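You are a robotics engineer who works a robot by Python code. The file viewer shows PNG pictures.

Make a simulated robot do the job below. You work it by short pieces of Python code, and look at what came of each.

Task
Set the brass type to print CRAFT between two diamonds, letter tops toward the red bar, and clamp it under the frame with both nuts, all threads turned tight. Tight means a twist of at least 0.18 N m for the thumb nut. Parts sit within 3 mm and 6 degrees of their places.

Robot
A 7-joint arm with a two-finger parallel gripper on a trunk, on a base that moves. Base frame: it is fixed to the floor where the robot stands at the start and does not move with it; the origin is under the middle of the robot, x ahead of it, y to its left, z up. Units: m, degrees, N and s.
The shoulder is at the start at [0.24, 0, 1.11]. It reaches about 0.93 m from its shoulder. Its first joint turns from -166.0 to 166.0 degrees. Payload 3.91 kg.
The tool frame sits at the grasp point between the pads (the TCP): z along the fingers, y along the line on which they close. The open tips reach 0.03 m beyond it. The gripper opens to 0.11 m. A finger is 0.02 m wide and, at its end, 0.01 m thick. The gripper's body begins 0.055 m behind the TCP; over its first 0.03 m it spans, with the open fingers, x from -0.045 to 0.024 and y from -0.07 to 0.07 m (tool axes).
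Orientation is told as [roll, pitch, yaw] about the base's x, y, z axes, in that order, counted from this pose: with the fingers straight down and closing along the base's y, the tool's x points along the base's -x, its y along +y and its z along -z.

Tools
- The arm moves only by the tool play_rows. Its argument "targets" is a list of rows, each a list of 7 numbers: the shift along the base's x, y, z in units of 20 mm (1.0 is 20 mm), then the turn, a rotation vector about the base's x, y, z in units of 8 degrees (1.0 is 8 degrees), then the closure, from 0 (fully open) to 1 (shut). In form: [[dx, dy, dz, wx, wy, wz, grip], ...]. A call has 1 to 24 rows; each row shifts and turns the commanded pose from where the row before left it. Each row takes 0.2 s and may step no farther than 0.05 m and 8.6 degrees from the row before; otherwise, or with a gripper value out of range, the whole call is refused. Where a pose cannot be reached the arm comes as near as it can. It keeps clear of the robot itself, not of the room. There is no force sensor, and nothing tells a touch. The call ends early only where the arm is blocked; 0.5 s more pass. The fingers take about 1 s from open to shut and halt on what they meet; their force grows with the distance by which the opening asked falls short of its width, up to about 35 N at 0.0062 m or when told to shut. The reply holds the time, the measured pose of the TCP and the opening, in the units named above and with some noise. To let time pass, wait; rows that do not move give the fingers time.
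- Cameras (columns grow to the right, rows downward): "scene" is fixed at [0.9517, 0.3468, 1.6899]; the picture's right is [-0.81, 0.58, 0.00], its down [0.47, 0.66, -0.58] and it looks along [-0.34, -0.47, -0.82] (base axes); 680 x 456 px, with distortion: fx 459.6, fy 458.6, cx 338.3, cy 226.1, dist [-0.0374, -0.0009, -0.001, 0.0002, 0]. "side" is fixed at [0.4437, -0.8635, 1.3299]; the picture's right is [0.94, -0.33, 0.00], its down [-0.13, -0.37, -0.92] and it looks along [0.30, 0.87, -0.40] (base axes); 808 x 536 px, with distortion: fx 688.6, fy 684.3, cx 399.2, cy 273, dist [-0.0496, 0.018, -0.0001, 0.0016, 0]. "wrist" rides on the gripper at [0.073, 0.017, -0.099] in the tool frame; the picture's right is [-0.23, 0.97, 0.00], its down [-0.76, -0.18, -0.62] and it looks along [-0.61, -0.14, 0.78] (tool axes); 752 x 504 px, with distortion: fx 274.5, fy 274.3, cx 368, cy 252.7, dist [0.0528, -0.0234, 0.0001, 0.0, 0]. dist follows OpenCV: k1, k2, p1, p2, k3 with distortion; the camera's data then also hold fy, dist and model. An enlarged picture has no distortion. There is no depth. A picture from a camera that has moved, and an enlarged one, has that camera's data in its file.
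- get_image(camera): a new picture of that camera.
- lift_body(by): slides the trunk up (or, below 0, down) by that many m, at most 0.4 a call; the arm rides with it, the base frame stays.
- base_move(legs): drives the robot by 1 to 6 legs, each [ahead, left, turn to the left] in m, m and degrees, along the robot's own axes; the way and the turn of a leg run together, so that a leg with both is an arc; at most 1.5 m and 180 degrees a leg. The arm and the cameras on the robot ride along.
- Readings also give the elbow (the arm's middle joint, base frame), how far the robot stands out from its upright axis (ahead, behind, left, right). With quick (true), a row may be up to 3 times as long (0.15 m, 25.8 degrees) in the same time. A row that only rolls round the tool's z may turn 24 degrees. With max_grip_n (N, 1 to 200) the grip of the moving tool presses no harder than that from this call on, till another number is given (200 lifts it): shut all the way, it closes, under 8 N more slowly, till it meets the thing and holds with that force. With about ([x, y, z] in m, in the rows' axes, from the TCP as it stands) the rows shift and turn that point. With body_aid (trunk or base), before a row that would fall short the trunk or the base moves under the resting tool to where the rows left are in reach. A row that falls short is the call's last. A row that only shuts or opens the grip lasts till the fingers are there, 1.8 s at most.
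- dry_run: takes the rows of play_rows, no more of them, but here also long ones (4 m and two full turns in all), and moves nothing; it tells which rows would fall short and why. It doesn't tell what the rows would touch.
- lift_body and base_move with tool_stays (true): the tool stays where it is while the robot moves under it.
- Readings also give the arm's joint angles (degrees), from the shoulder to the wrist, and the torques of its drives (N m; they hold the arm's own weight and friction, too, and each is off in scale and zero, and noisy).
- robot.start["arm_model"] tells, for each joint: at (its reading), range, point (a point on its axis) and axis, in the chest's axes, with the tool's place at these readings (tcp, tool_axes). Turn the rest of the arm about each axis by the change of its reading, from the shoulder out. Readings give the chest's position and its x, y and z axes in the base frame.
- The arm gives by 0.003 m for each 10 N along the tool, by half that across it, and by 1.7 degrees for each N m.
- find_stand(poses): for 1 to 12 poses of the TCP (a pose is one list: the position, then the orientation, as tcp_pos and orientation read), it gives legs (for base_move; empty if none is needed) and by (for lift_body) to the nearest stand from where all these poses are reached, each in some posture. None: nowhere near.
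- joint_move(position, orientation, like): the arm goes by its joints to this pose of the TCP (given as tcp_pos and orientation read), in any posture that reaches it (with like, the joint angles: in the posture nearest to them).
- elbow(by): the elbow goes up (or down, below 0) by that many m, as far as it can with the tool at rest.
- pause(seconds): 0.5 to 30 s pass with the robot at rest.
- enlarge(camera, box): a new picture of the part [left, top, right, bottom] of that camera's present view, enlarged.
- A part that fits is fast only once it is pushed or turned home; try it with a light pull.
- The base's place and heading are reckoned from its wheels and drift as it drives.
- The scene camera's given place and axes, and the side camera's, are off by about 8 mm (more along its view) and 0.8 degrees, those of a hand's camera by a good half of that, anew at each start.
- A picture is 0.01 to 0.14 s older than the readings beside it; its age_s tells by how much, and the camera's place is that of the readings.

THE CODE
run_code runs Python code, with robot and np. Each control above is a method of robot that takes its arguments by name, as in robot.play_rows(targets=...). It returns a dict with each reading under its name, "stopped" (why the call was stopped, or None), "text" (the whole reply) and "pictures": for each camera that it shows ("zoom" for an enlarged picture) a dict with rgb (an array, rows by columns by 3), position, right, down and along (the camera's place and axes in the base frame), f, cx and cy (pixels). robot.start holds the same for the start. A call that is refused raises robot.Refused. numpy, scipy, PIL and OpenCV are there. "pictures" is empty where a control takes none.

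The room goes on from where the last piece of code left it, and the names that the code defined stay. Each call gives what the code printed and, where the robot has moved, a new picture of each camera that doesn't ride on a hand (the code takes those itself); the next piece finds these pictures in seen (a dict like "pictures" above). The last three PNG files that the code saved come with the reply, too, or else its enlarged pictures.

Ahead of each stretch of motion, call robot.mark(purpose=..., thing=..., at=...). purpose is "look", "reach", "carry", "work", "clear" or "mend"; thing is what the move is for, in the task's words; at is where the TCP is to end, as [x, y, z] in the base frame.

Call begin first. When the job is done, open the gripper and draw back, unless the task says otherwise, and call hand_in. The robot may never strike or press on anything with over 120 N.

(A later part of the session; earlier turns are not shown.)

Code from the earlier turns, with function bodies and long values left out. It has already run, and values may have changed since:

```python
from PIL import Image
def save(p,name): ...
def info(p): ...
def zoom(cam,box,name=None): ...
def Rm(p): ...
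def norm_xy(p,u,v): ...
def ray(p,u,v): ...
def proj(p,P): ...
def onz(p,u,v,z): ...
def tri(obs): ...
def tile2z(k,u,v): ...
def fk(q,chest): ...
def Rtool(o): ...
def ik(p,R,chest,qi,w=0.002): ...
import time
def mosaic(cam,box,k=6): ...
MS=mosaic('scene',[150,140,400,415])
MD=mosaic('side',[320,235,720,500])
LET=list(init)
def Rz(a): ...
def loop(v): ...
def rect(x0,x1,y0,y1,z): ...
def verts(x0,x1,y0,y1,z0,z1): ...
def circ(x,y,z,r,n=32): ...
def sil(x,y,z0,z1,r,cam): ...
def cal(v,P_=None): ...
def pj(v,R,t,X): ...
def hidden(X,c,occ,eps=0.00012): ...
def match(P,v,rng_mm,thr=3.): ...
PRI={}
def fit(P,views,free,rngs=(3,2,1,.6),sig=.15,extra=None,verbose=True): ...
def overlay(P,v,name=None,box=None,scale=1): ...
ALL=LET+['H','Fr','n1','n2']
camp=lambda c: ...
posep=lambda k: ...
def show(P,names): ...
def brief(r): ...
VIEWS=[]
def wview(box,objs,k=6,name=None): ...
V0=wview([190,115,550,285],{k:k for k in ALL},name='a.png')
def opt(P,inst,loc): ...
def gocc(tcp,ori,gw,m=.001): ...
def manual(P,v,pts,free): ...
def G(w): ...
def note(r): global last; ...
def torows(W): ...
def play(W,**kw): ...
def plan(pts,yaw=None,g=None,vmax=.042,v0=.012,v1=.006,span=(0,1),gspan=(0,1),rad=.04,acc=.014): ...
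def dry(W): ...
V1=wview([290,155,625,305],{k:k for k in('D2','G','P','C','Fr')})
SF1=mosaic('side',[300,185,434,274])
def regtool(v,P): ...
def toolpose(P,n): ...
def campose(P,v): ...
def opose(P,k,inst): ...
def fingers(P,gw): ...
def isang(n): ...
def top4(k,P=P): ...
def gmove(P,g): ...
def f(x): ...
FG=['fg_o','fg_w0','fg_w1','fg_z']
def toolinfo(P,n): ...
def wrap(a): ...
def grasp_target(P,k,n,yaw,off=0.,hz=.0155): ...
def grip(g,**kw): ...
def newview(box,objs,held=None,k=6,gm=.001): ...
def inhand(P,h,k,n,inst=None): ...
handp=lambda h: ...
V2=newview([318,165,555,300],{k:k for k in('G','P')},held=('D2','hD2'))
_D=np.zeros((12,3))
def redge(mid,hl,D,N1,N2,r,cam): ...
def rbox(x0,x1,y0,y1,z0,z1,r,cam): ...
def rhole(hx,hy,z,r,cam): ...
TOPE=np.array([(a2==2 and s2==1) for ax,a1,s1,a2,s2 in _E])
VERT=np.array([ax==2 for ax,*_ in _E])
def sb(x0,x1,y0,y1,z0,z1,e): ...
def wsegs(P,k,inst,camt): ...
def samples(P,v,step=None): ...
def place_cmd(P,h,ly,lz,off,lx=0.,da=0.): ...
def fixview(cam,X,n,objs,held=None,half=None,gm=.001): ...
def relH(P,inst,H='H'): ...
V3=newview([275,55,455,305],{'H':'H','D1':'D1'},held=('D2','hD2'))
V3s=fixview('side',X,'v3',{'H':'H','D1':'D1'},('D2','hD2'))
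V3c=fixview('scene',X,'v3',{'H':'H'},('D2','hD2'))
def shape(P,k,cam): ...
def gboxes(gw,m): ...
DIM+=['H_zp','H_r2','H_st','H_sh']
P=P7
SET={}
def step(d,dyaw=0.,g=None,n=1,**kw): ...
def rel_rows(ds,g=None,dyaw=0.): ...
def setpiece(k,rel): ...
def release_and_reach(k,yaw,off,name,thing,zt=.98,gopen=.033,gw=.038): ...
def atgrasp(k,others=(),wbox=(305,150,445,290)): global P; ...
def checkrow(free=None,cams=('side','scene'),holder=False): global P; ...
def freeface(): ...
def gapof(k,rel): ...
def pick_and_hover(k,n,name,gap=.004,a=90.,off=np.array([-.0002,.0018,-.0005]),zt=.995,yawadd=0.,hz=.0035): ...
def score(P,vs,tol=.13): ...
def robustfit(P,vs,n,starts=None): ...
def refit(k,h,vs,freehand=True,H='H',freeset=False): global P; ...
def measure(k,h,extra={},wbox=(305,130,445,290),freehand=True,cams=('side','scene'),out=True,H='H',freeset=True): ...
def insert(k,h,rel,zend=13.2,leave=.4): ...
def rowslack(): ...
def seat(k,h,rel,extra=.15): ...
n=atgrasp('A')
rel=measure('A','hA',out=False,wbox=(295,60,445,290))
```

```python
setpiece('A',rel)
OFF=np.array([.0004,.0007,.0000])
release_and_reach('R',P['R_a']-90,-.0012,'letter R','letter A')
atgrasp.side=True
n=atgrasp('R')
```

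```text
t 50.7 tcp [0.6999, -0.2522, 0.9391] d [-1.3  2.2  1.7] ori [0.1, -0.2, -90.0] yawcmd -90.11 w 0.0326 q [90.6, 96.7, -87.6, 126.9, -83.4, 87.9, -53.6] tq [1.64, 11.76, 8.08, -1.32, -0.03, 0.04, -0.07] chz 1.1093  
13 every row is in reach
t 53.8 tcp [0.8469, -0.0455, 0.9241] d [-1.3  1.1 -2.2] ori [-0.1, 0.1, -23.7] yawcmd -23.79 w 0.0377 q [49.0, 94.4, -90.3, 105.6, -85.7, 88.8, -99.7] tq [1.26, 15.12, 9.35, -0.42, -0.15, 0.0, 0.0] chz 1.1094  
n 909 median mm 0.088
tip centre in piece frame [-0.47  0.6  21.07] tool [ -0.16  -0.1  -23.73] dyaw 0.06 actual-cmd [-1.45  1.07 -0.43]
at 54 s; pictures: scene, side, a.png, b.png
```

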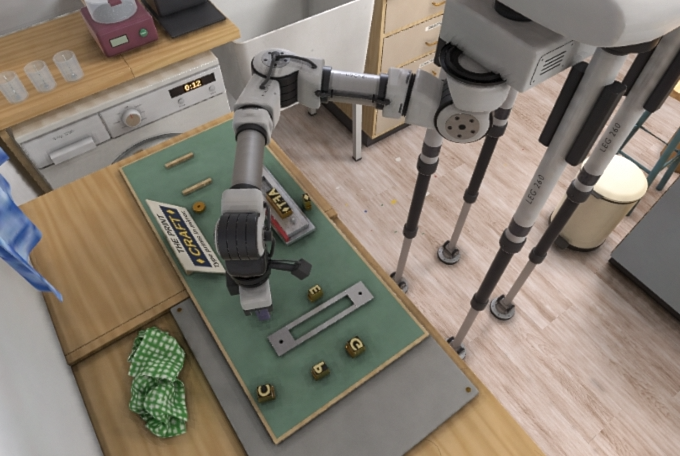

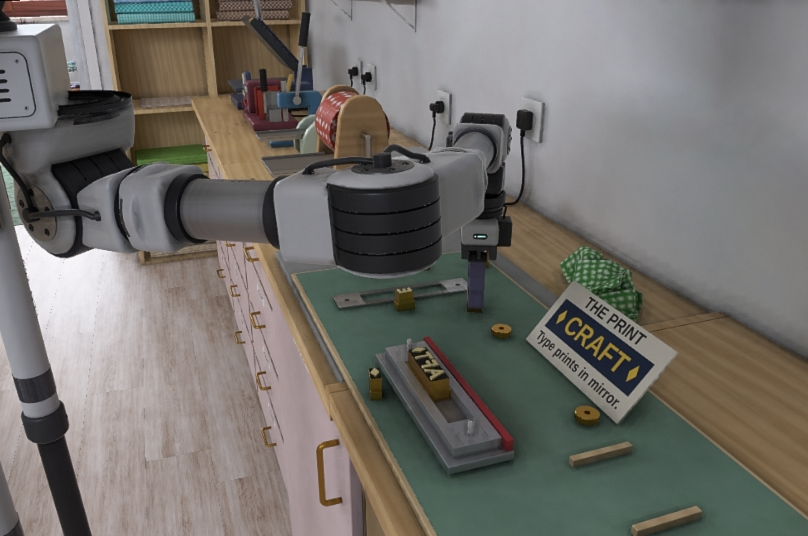

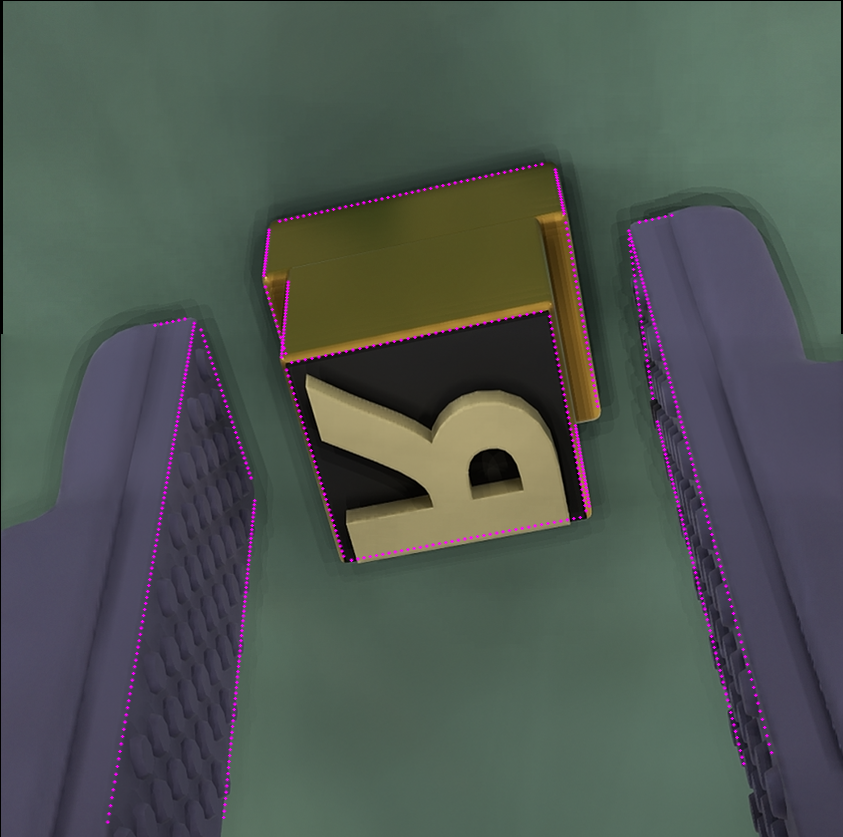

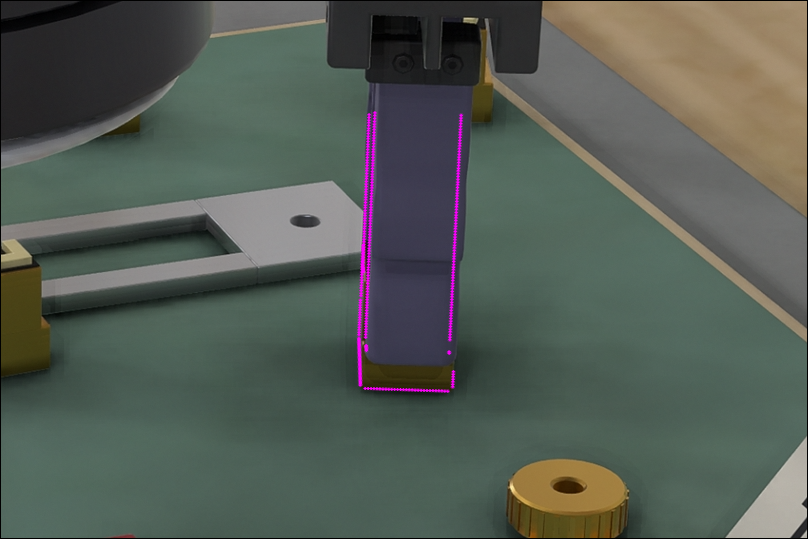

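```python
play(rel_rows([(1.65,-.2,0)],g=G(.030)))
n=atgrasp('R')
ly=pick_and_hover('R',n,'letter R',off=np.array([.0004,.0018,.0003]),gap=.0035,hz=.003,yawadd=-.1)
rel=measure('R','hR'); print('gap',gapof('R',rel))
for k,s in SET.items(): print(k,*[np.round(a,2) for a in relH(P,s)])
```

```text
t 54.6 tcp [0.8491, -0.0453, 0.9251] d [-0.8  1.5 -1.2] ori [0.3, 0.1, -23.8] yawcmd -23.79 w 0.0297 q [49.2, 94.2, -90.2, 105.6, -85.8, 88.4, -99.8] tq [1.19, 14.69, 9.44, -0.55, -0.11, -0.03, -0.13] chz 1.1093  
n 934 median mm 0.069
tip centre in piece frame [ 0.46 -0.43 20.99] tool [  0.22  -0.11 -23.76] dyaw 0.04 actual-cmd [-1.85  1.56 -0.51]
t 55.4 tcp [0.8492, -0.0452, 0.9252] d [-0.7  1.6 -1.1] ori [-0.1, 0.2, -23.8] yawcmd -23.79 w 0.0226 q [48.9, 94.4, -90.3, 105.4, -85.7, 88.7, -99.8] tq [0.98, 15.42, 8.96, -0.93, -0.02, 0.07, -0.03] chz 1.1093  
14 every row is in reach ly -0.022230409335461453
t 58.6 tcp [0.7005, -0.2809, 0.9528] d [-1.   0.6  0.4] ori [0.0, -0.1, -89.8] yawcmd -89.91 w 0.0226 q [92.9, 96.4, -85.9, 124.0, -82.4, 89.9, -58.8] tq [0.51, 12.62, 8.55, -1.09, -0.15, -0.07, 0.0] chz 1.1108  
score 0.644
n 3308 median mm 0.072
v23_tx 0.97; v23_ty 0.69; v23_tz 0.55; v23_rx 0.01; v23_ry 0.07; v23_rz -0.07; hR_x -0.86; hR_y 0.05; hR_z -44.07; hR_a 89.74; hR_rx -0.01; hR_ry -0.21
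rel (array([ -0.0362, -22.6401,  27.6868]), array([-0.3039,  0.1324, -0.1167])) actual-cmd [0.51 1.08 0.13] score 0.697
gap 4.097856434450446
D2 [ 0.65 58.82 12.55] [0.   0.   0.61]
T [-0.03 42.8  12.55] [ 0.    0.   -0.36]
F [-0.17 25.39 12.55] [ 0.    0.   -0.55]
A [-0.15  4.78 12.55] [ 0.    0.   -0.33]
at 59 s; pictures: scene, side, a.png, b.png, c.png
```

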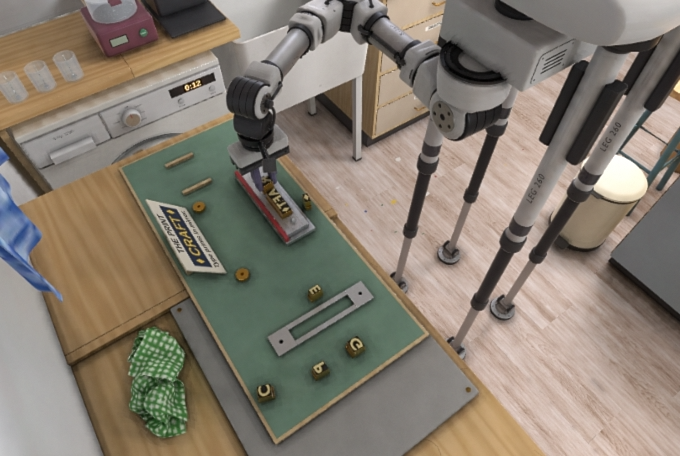

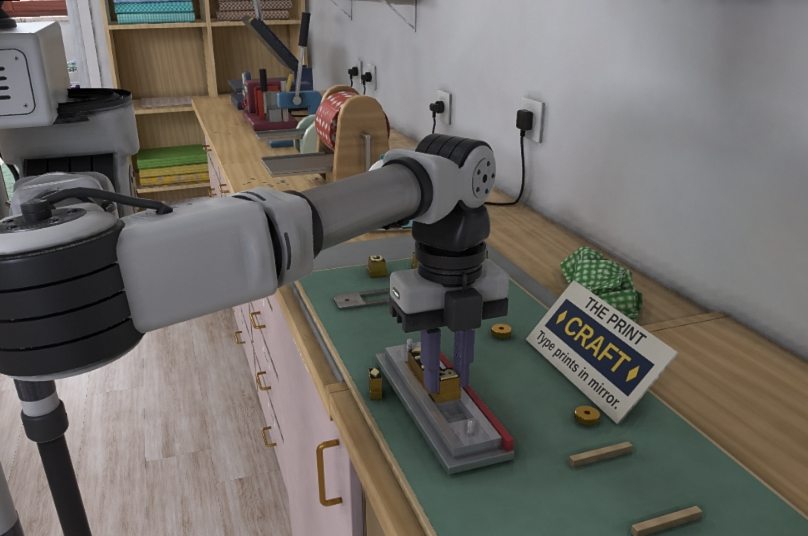

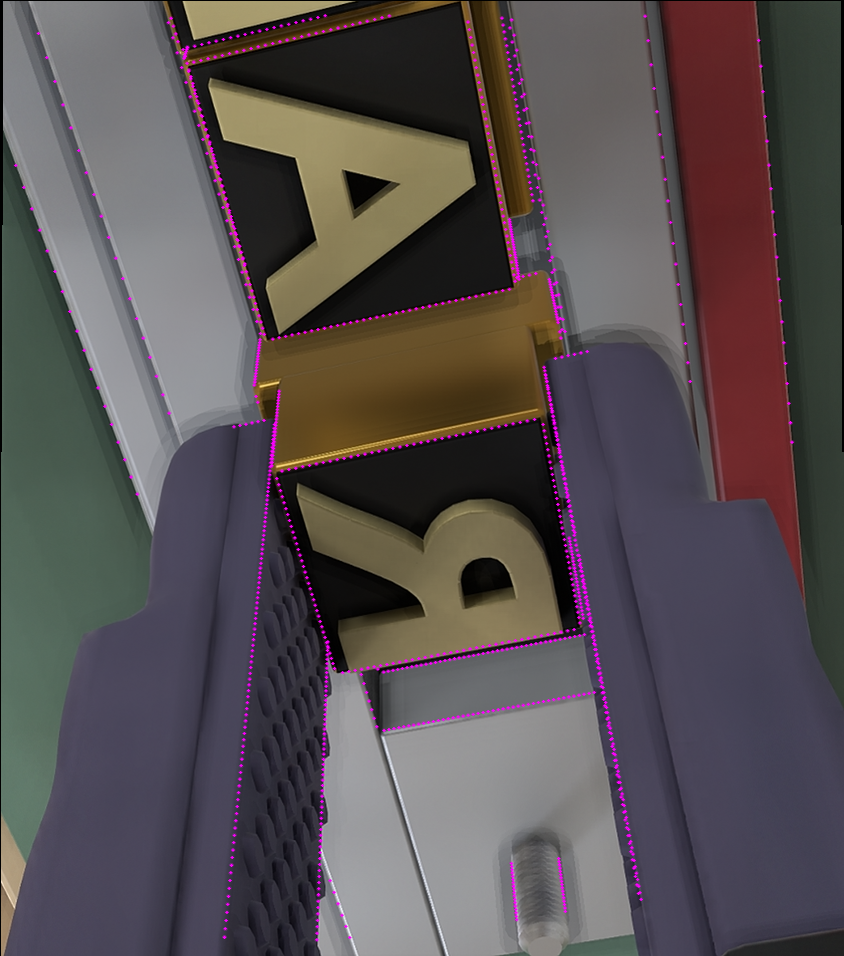

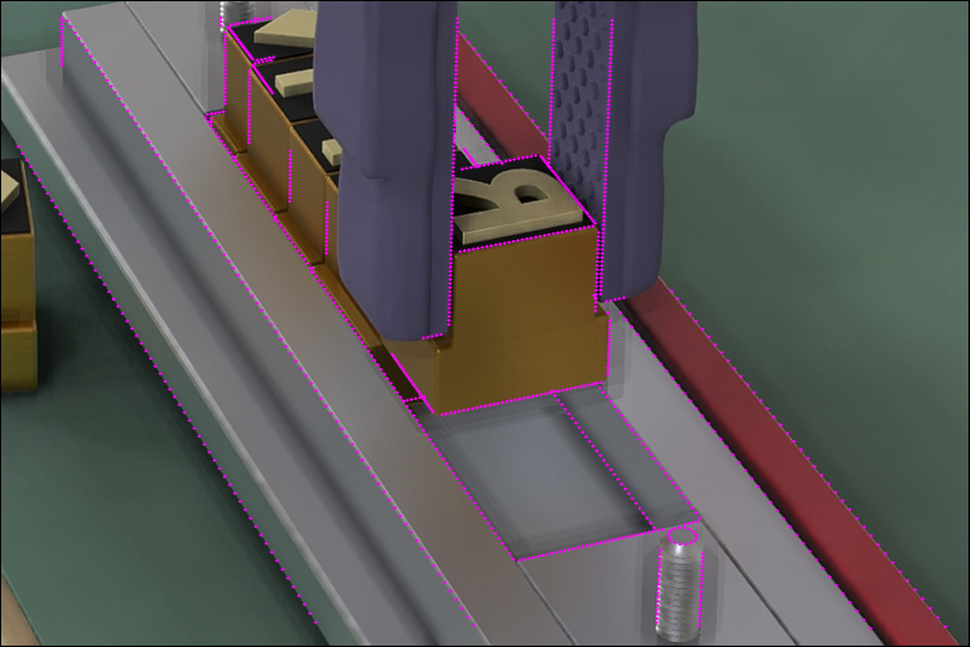

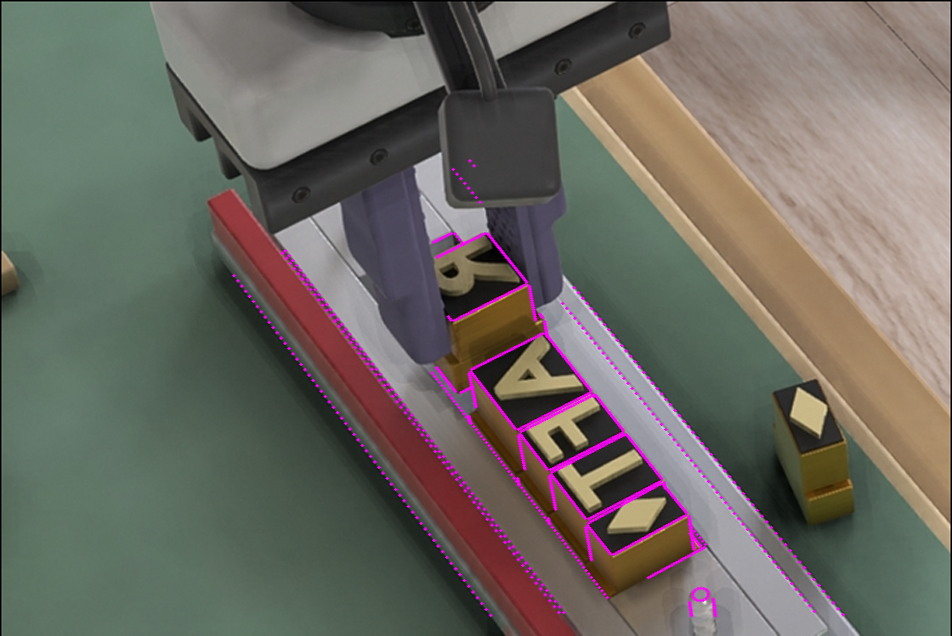

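```python
rel=insert('R','hR',rel,zend=12.8,leave=-.4)
overlay(P,measure.vs[0],'a.png',[150,50,700,800],1.6)
```

```text
t 59.9 tcp [0.7004, -0.2764, 0.9396] d [-1.1  0.6  2.1] ori [0.0, -0.3, -89.9] yawcmd -89.91 w 0.0226 q [92.6, 95.6, -87.6, 124.8, -84.2, 88.9, -57.8] tq [0.01, 11.88, 7.9, 0.06, 0.6, -0.12, -0.12] chz 1.1108  
score 0.673
n 3185 median mm 0.07
v24_tx 0.98; v24_ty 0.13; v24_tz -0.08; v24_rx 0.10; v24_ry 0.02; v24_rz -0.04; hR_x -0.68; hR_y -0.06; hR_z -44.11; hR_a 89.82; hR_rx -0.17; hR_ry -0.46
rel (array([ -0.5721, -19.3178,  14.2866]), array([-0.6632,  0.1923, -0.0988])) actual-cmd [-0.02  0.16  1.66] score 0.678
gap 0.8199522601847082
at 60 s; pictures: scene, side, a.png
```

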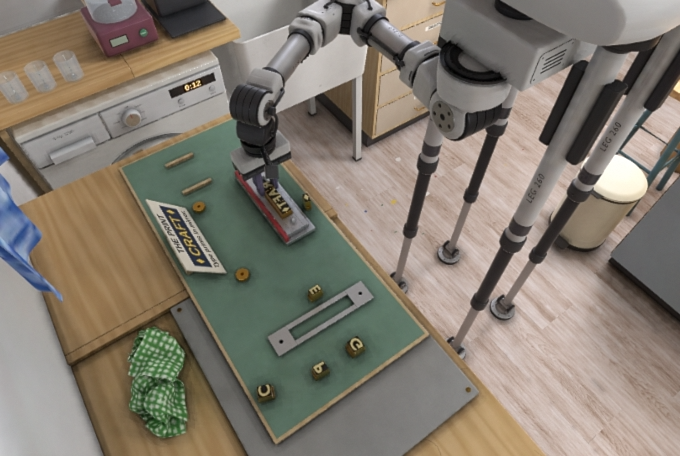

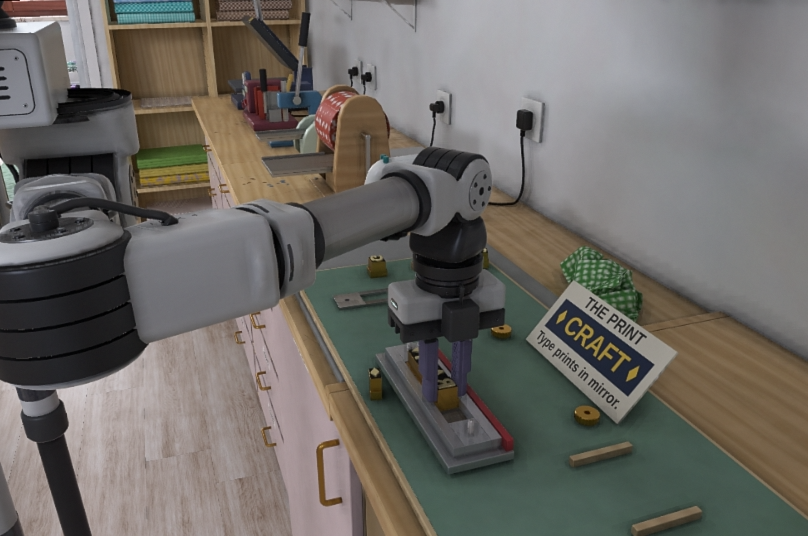

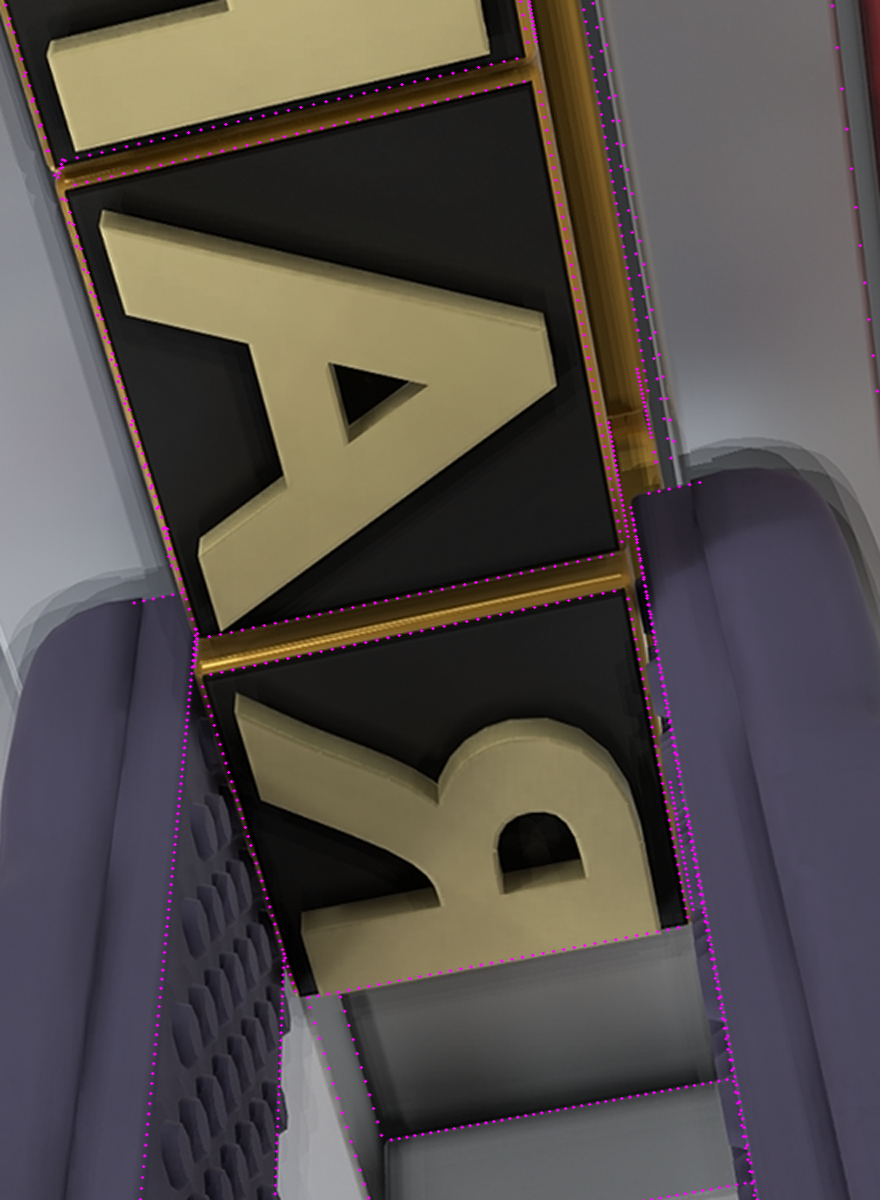

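```python
play(rel_rows([(.7,.3,-.8),(.7,.6,-1.7)]))
rel=measure('R','hR',out=False); print('gap',gapof('R',rel),rowslack())
for k,s in SET.items(): print(k,*[np.round(a,2) for a in relH(P,s)])
overlay(P,measure.vs[0],'a.png',[150,50,700,800],1.6)
Image.fromarray(measure.vs[1]['rgb'][100:450,150:600]).resize((1350,1050),Image.BICUBIC).save('b.png')
```

```text
t 60.5 tcp [0.6996, -0.2766, 0.937] d [-2.6 -0.2  1.2] ori [0.0, -0.3, -89.9] yawcmd -89.91 w 0.0226 q [92.4, 95.5, -87.9, 124.7, -84.5, 88.8, -57.7] tq [-0.63, 11.54, 8.17, 0.55, 0.72, -0.65, 0.01] chz 1.1108  
score 0.685
n 3186 median mm 0.068
v25_tx 1.37; v25_ty -0.02; v25_tz 1.21; v25_rx 0.13; v25_ry 0.01; v25_rz -0.09; hR_x -0.87; hR_y -0.05; hR_z -43.88; hR_a 89.88; hR_rx -0.14; hR_ry -0.29
rel (array([ -0.396 , -19.2287,  12.7962]), array([-0.5138,  0.1843, -0.0759])) actual-cmd [-0.54 -0.53  1.64] score 0.692
gap 0.6829734980718403 0.5029341093235411
D2 [ 0.7  58.77 12.55] [0.   0.   0.51]
T [-0.04 42.79 12.55] [ 0.    0.   -0.37]
F [-0.2  25.56 12.55] [ 0.    0.   -0.55]
A [-0.21  4.78 12.55] [ 0.    0.   -0.17]
at 61 s; pictures: scene, side, a.png, b.png
```

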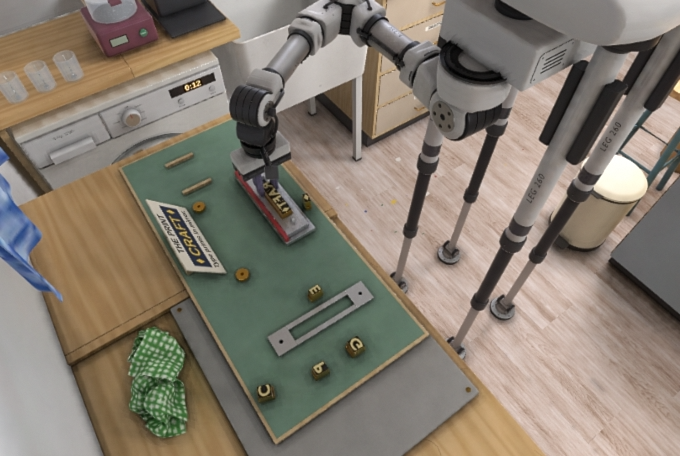

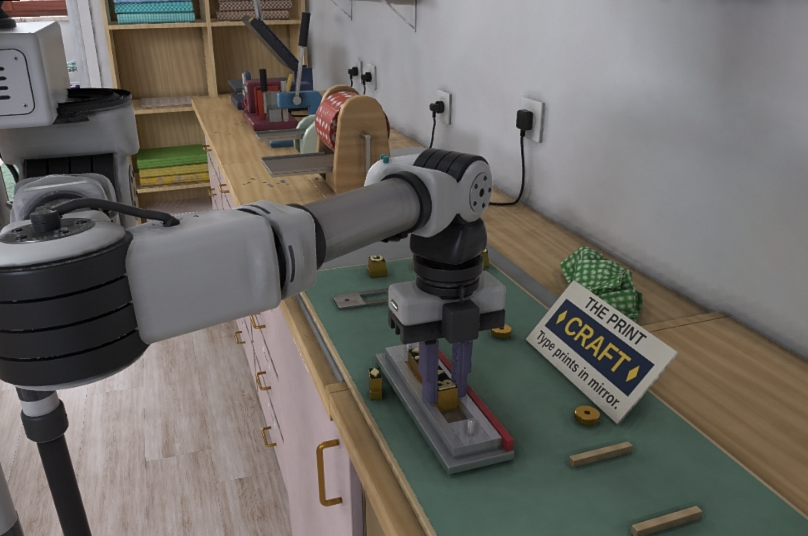

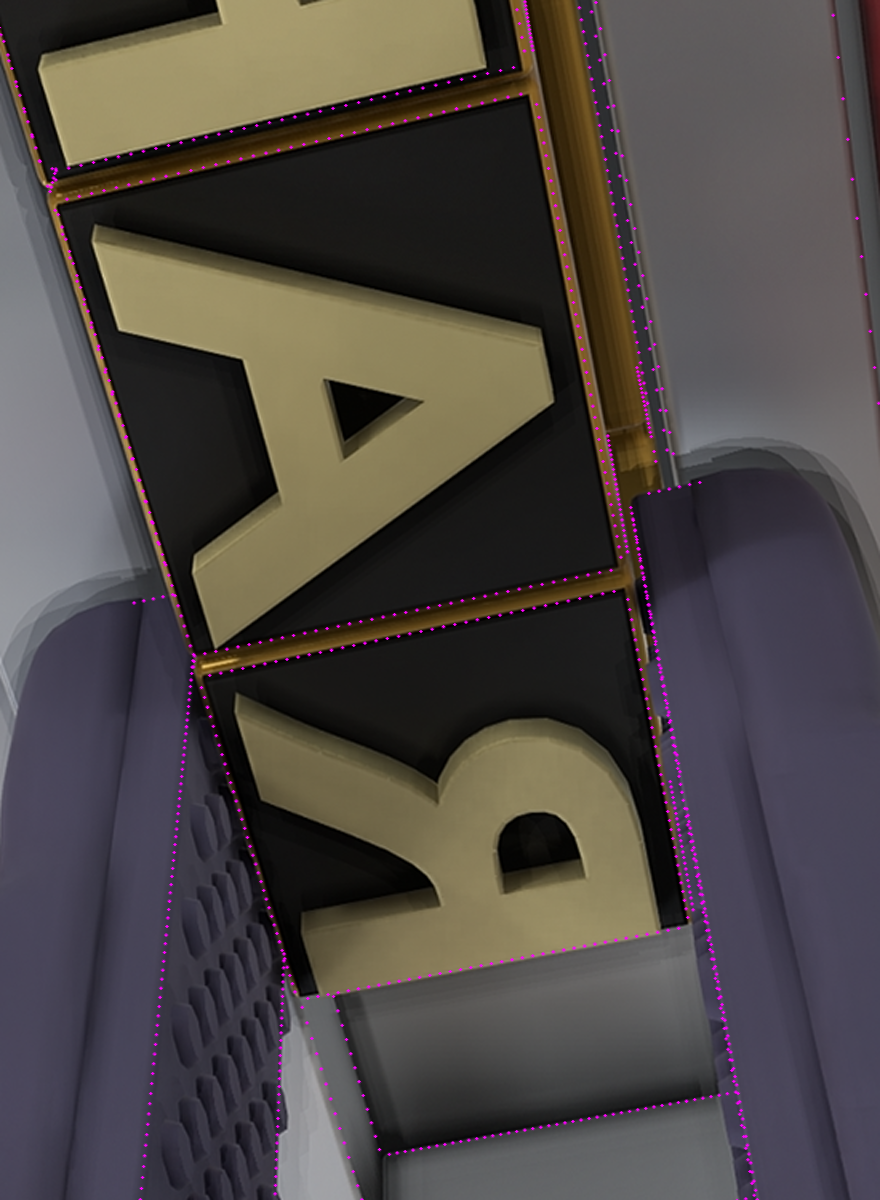

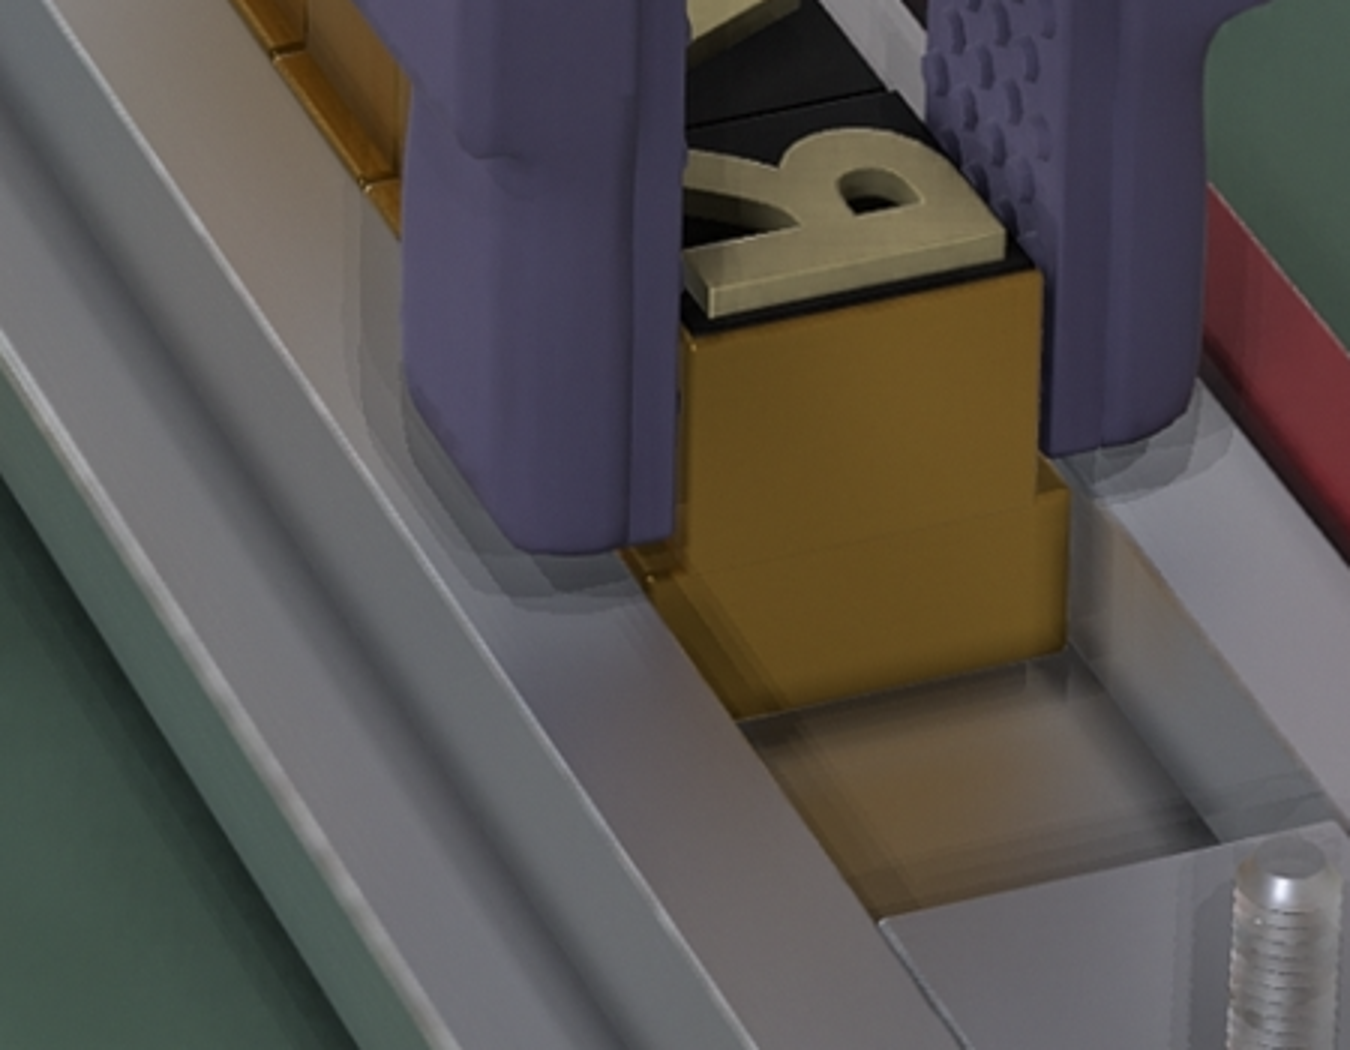

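```python
setpiece('R',rel); P['sR_y']+=.0001
OFF=np.array([-.0004,.0008,-.0003])
release_and_reach('C',P['C_a']-270,-.0019,'letter C','letter R')
n=atgrasp('C')
```

```text
t 61.3 tcp [0.7006, -0.2748, 0.9353] d [-1.6  1.6 -0.5] ori [0.2, 0.0, -89.9] yawcmd -89.91 w 0.0328 q [92.6, 95.3, -87.9, 125.2, -84.6, 88.4, -57.5] tq [1.13, 12.16, 7.82, -1.23, 0.03, 0.01, -0.11] chz 1.1107  
16 every row is in reach
t 64.9 tcp [0.9247, 0.1007, 0.926] d [-1.   2.8 -0.6] ori [-0.1, 0.0, -111.3] yawcmd -111.54 w 0.0379 q [22.4, 98.3, -96.9, 80.5, -80.6, 84.6, -11.6] tq [1.53, 18.61, 8.84, -1.05, -0.15, 0.0, -0.03] chz 1.1108  
n 1171 median mm 0.108
tip centre in piece frame [ 0.38 -3.84 21.26] tool [  -0.13   -0.1  -111.13] dyaw -179.59 actual-cmd [ 0.02  2.77 -0.54]
at 65 s; pictures: scene, side, a.png, b.png
```

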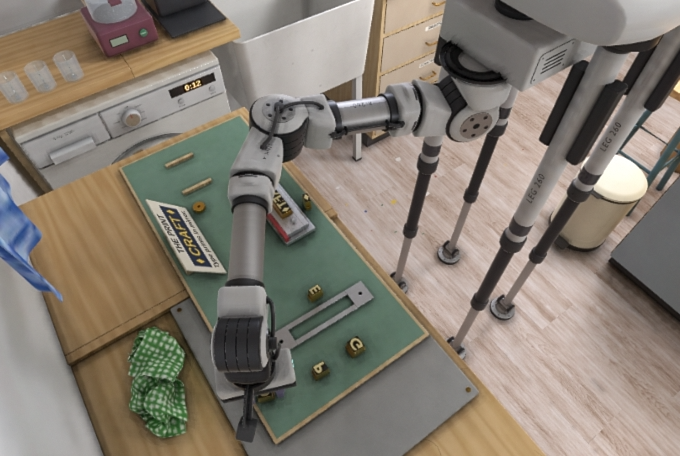

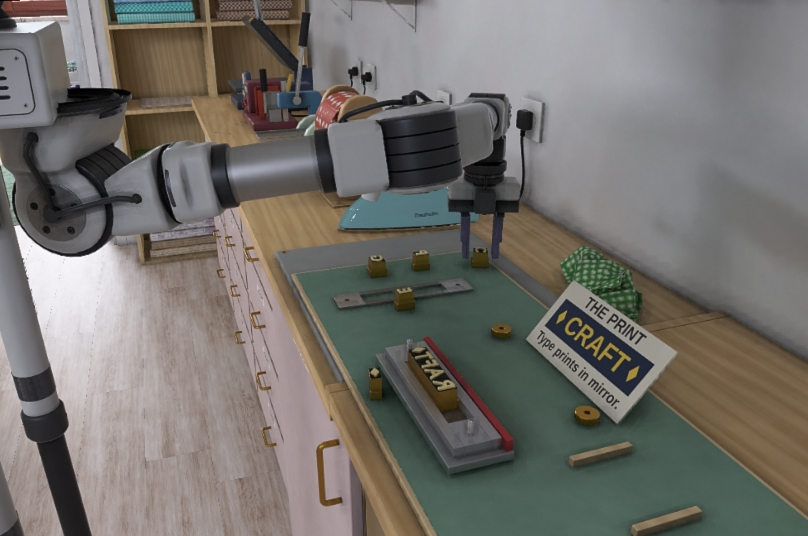

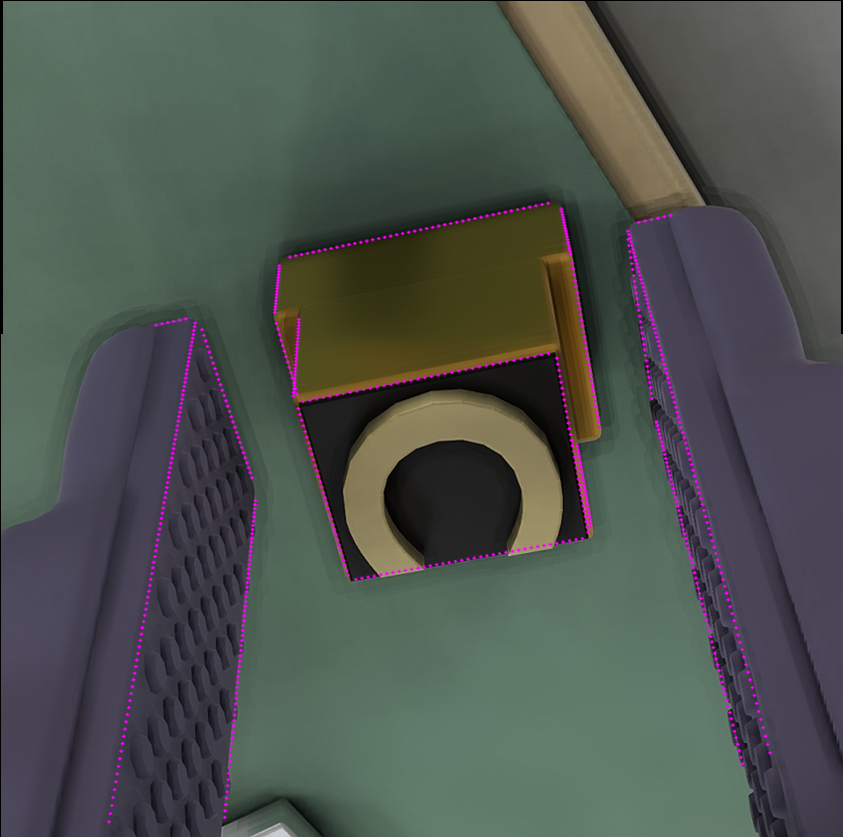

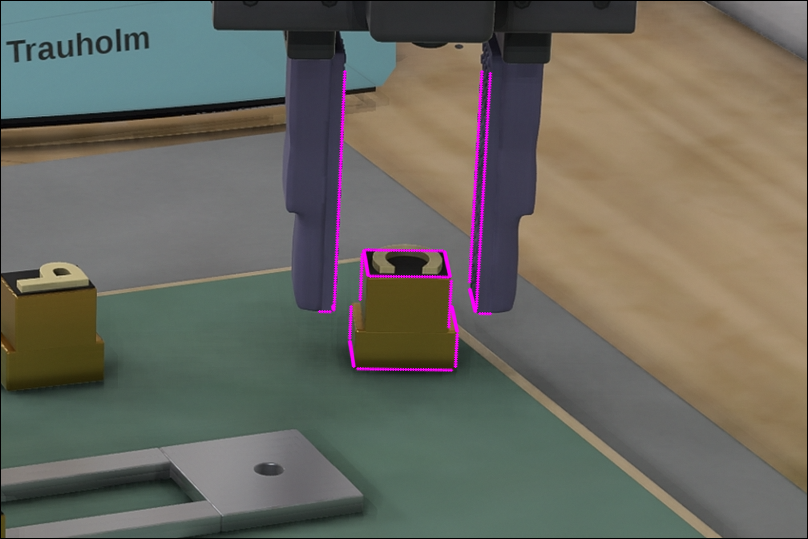

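```python
_shape2=shape
def shape(P,k,cam):
    if k not in LET: return _shape2(P,k,cam)
    b,f,h,H,w=P['bd']/2,P['fd']/2,P['fh'],P['ph'],P[k+'_w']/2; r=P['p_r']; ins=P['p_in']
    S1,s1,c1=rbox(-f,f,-w,w,0,h,r,cam); S2,s2,c2=rbox(-b,b,-w,w,h,H,r,cam)
    bi,wi=b-ins,w-ins; S3=rect(-bi,bi,-wi,wi,H)
    far=np.array([cam[1]>-wi,cam[0]<bi,cam[1]<wi,cam[0]>-bi]); S3[far,:,2]+=P['p_t']
    w1=s1&~(TOPE&(_D[:,0]==1)); w2=s2&VERT; e=r*.5
    return np.concatenate([S1,S2,S3]),[sb(-f,f,-w,w,0,h,e),sb(-b,b,-w,w,0,H,e),('b',-b*.85,b*.85,-w*.85,w*.85,H-.001,H+.002)],np.r_[w1,w2,np.ones(4)]
Q=dict(P); Q['p_t']=.0004; Q['p_in']=.0005; PRI['p_t']=(.0004,.0002)
stand=[v for v in VIEWS[7:] if 'H' not in v['objs']]; print([(v['id'],list(v['objs'])) for v in stand])
GV=[MS,MD,V0,V1,SF1,V2,V3,V3s,V3c]+stand
ids=['v0','v1','v2','v3']+[v['id'] for v in stand]
FREE=camp('scene')+camp('side')+camp('wrist')+sum([camp(i) for i in ids],[])+[i+'_gw' for i in ids[1:]]+['zm']+sum([posep(k) for k in ALL+['D2b']],[])+DIM+['p_t']+FG+handp('hD2')
for q in handp('hD2'): PRI[q]=(Q[q],1. if isang(q) else .001)
t0=time.time(); Q=fit(Q,GV,FREE,rngs=(.6,.45,.35,.3)); print(time.time()-t0)
show(Q,camp('wrist')+['zm']+posep('H')+posep('Fr')+posep('D1')+DIM+['p_t']+FG)
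print('sum',sum(Q[k+'_w'] for k in('D1','D2','C','R','A','F','T')))
overlay(Q,stand[-1],'a.png',[220,150,680,620],2.4);overlay(Q,stand[2],'b.png',[200,100,660,600],2.4)
```

```text
[('v7', ['T', 'fg']), ('v11', ['F', 'fg']), ('v17', ['A', 'fg']), ('v21', ['R', 'fg']), ('v22', ['R', 'fg']), ('v26', ['C', 'fg'])]
n 20021 median mm 0.051
59.21317720413208
wrist_tx -4.66; wrist_ty 1.12; wrist_tz -4.53; wrist_rx -0.18; wrist_ry 0.17; wrist_rz 0.11; zm 880.85; H_x 701.42; H_y -256.73; H_a -0.09; Fr_x 766.41; Fr_y 31.96; Fr_a -91.31; D1_x 644.12; D1_y -209.95; D1_a 76.53; bd 22.96; fd 27.86; fh 11.75; ph 27.34; H_zb 12.55; H_zt 23.93; H_sl 129.53; H_sw 28.89; H_bl 209.96; H_bw 51.89; H_pl 229.61; H_pw 71.90; H_sd 175.82; H_sr 2.92; H_r0 27.00; H_r1 35.28; H_rl 225.54; H_rz 25.24; Fr_l 209.82; Fr_w 44.04; Fr_t 4.63; Fr_sl 131.68; Fr_sw 24.72; Fr_hr 3.75; N_r 13.34; N_z0 2.29; N_z1 10.15; N_hr 3.25; A_w 24.82; F_w 15.74; D1_w 12.86; R_w 21.97; T_w 18.85; C_w 20.29; D2_w 12.84; E_w 14.31; P_w 17.29; G_w 23.35; p_r 0.60; p_in 0.48; H_z0 1.77; H_zp 11.71; H_r2 1.60; H_st 1.93; H_sh 16.25; p_t 0.41; fg_o 0.71; fg_w0 19.55; fg_w1 19.68; fg_z 30.01
sum 0.12737587002935452
at 65 s; pictures: a.png, b.png
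```

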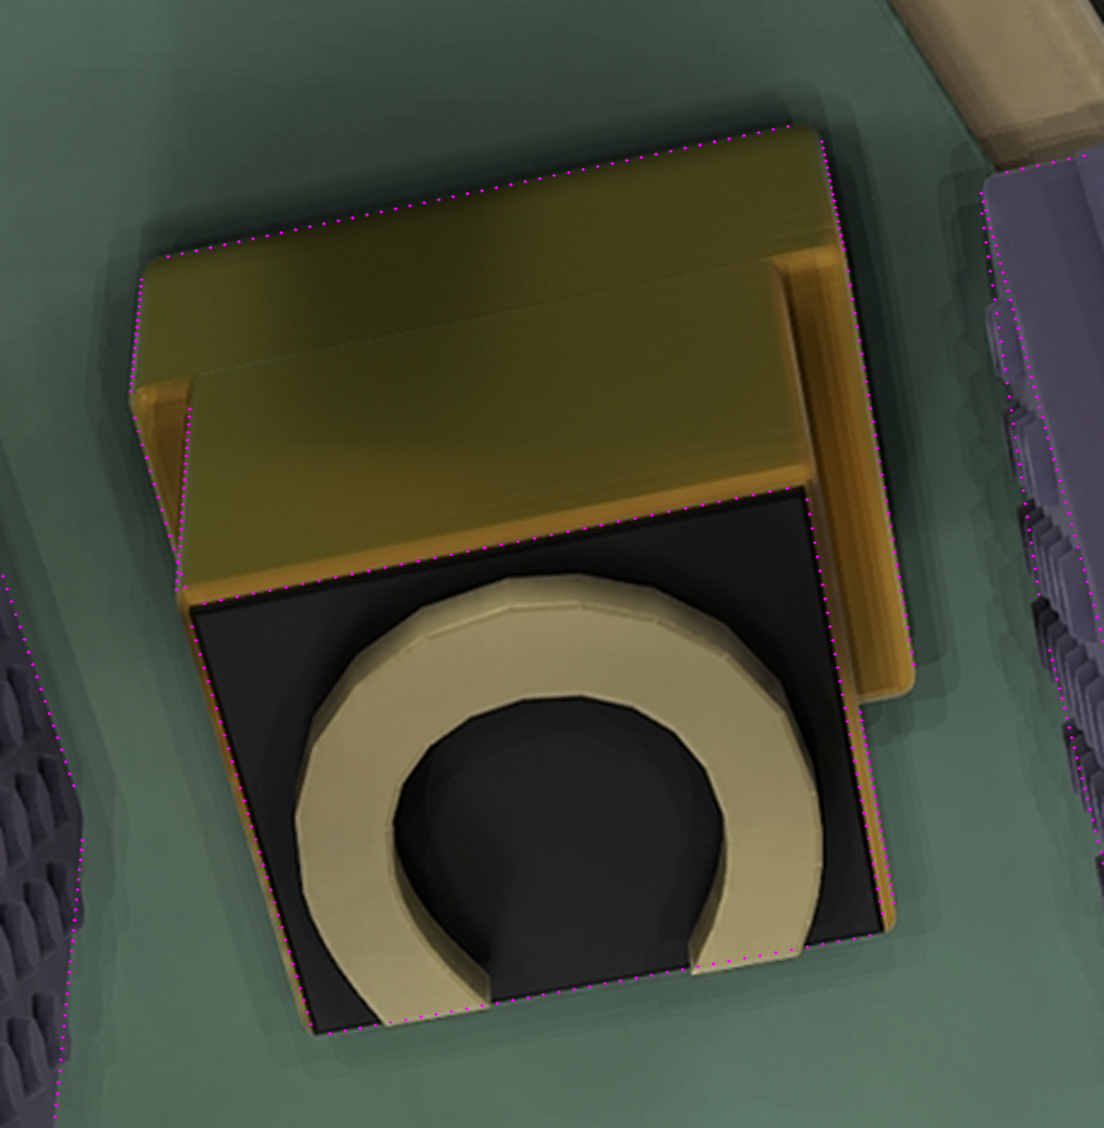

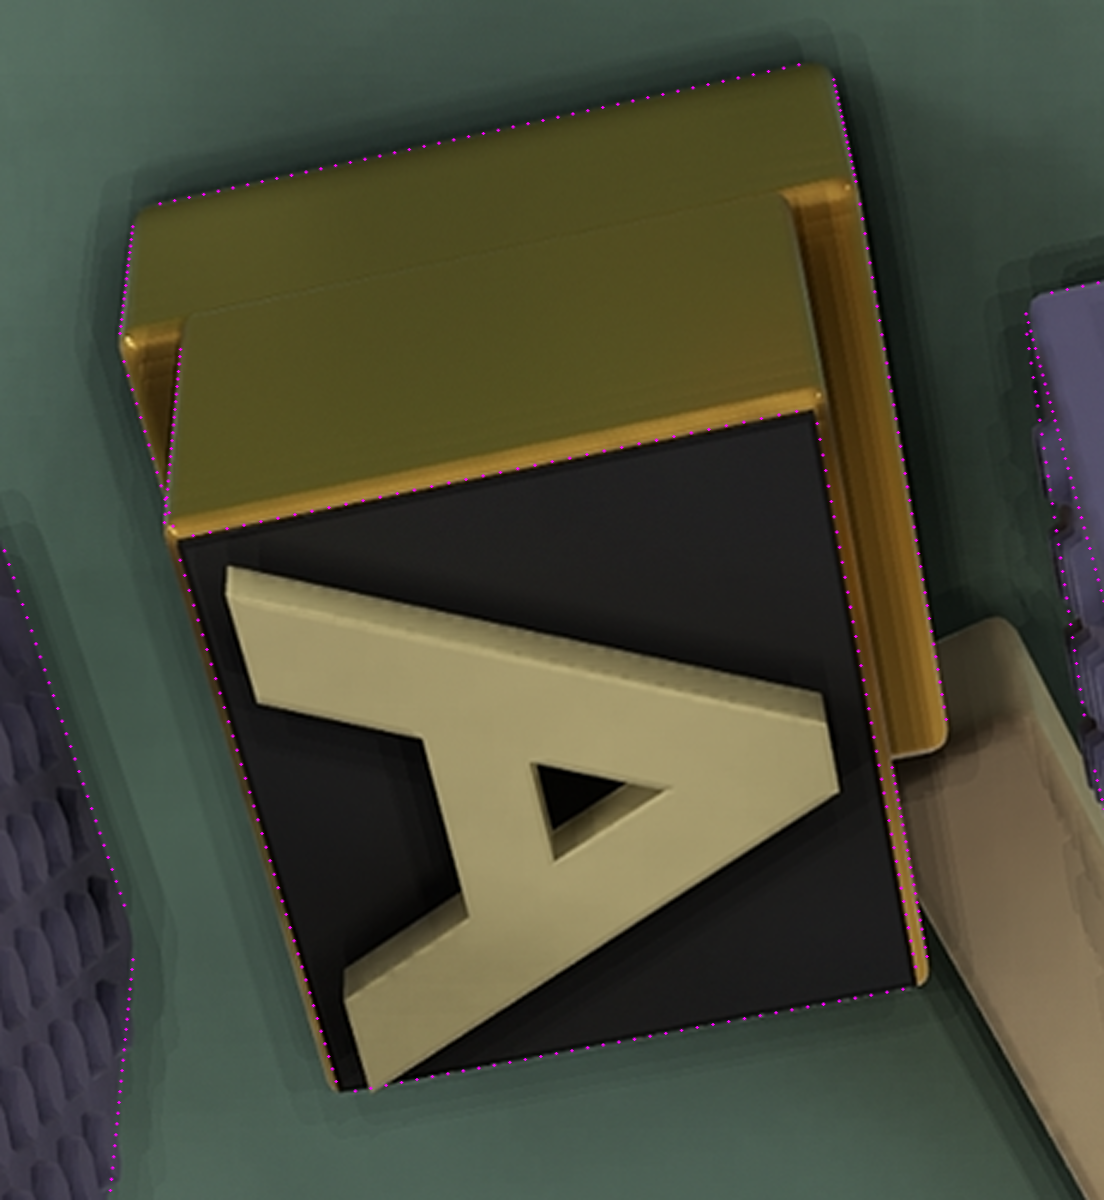

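```python
def transfer(Pold,Pnew):
    for k,s in SET.items():
        l,e=relH(Pold,s); X=opt(Pnew,'H',l/1000); Pnew[s+'_x'],Pnew[s+'_y']=X[:2]; Pnew[s+'_z']=Pnew['H_zb']; Pnew[s+'_a']=Pnew['H_a']+e[2]
transfer(P,Q); P=Q
ly=pick_and_hover('C',n,'letter C',a=270.,off=np.array([-.0003,.0016,.0001]),gap=.004,hz=.0035,yawadd=-.2)
rel=measure('C','hC',wbox=(305,90,445,290)); print('gap',gapof('C',rel))
for k,s in SET.items(): print(k,*[np.round(a,2) for a in relH(P,s)])
```

```text
t 66.3 tcp [0.9252, 0.1003, 0.926] d [-0.5  2.4 -0.6] ori [-0.1, 0.1, -111.3] yawcmd -111.54 w 0.0224 q [22.5, 98.3, -96.9, 80.4, -80.6, 84.6, -11.7] tq [0.92, 18.44, 8.71, -1.34, -0.07, 0.05, -0.05] chz 1.1108  
27 every row is in reach ly -0.04426016478807468
t 69.7 tcp [0.8143, -0.0987, 0.9951] d [-1.7  1.5  0.1] ori [0.1, 0.1, 158.4] yawcmd -202.03 w 0.0223 q [59.6, 109.6, -89.6, 110.9, -71.6, 83.6, 72.0] tq [0.9, 13.7, 8.54, -3.0, -0.05, 0.19, -0.09] chz 1.1092  
t 72.6 tcp [0.7009, -0.3025, 0.9511] d [-0.9  3.8 -2.1] ori [-0.1, -0.1, 90.5] yawcmd -270.09 w 0.0223 q [94.9, 104.2, -90.2, 121.6, -77.9, 82.3, 115.5] tq [1.49, 12.85, 8.85, -1.96, -0.12, -0.05, -0.12] chz 1.1093  
score 0.608
n 3270 median mm 0.079
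v27_tx 1.54; v27_ty -0.47; v27_tz 2.27; v27_rx -0.07; v27_ry 0.01; v27_rz -0.20; hC_x 3.08; hC_y 0.16; hC_z -44.60; hC_a 269.85; hC_rx -0.01; hC_ry 0.20
rel (array([  0.4669, -43.7829,  28.4743]), array([-0.141 , -0.1389,  0.2218])) actual-cmd [0.14 2.68 0.74] score 0.651
gap 3.8301253095654744
D2 [ 0.7  58.69 12.55] [0.  0.  0.5]
T [-0.07 42.68 12.55] [ 0.    0.   -0.38]
F [-0.28 25.39 12.55] [ 0.    0.   -0.53]
A [-0.34  4.43 12.55] [ 0.    0.   -0.15]
R [ -0.3  -18.82  12.55] [ 0.    0.   -0.02]
at 73 s; pictures: scene, side, a.png, b.png, c.png
```

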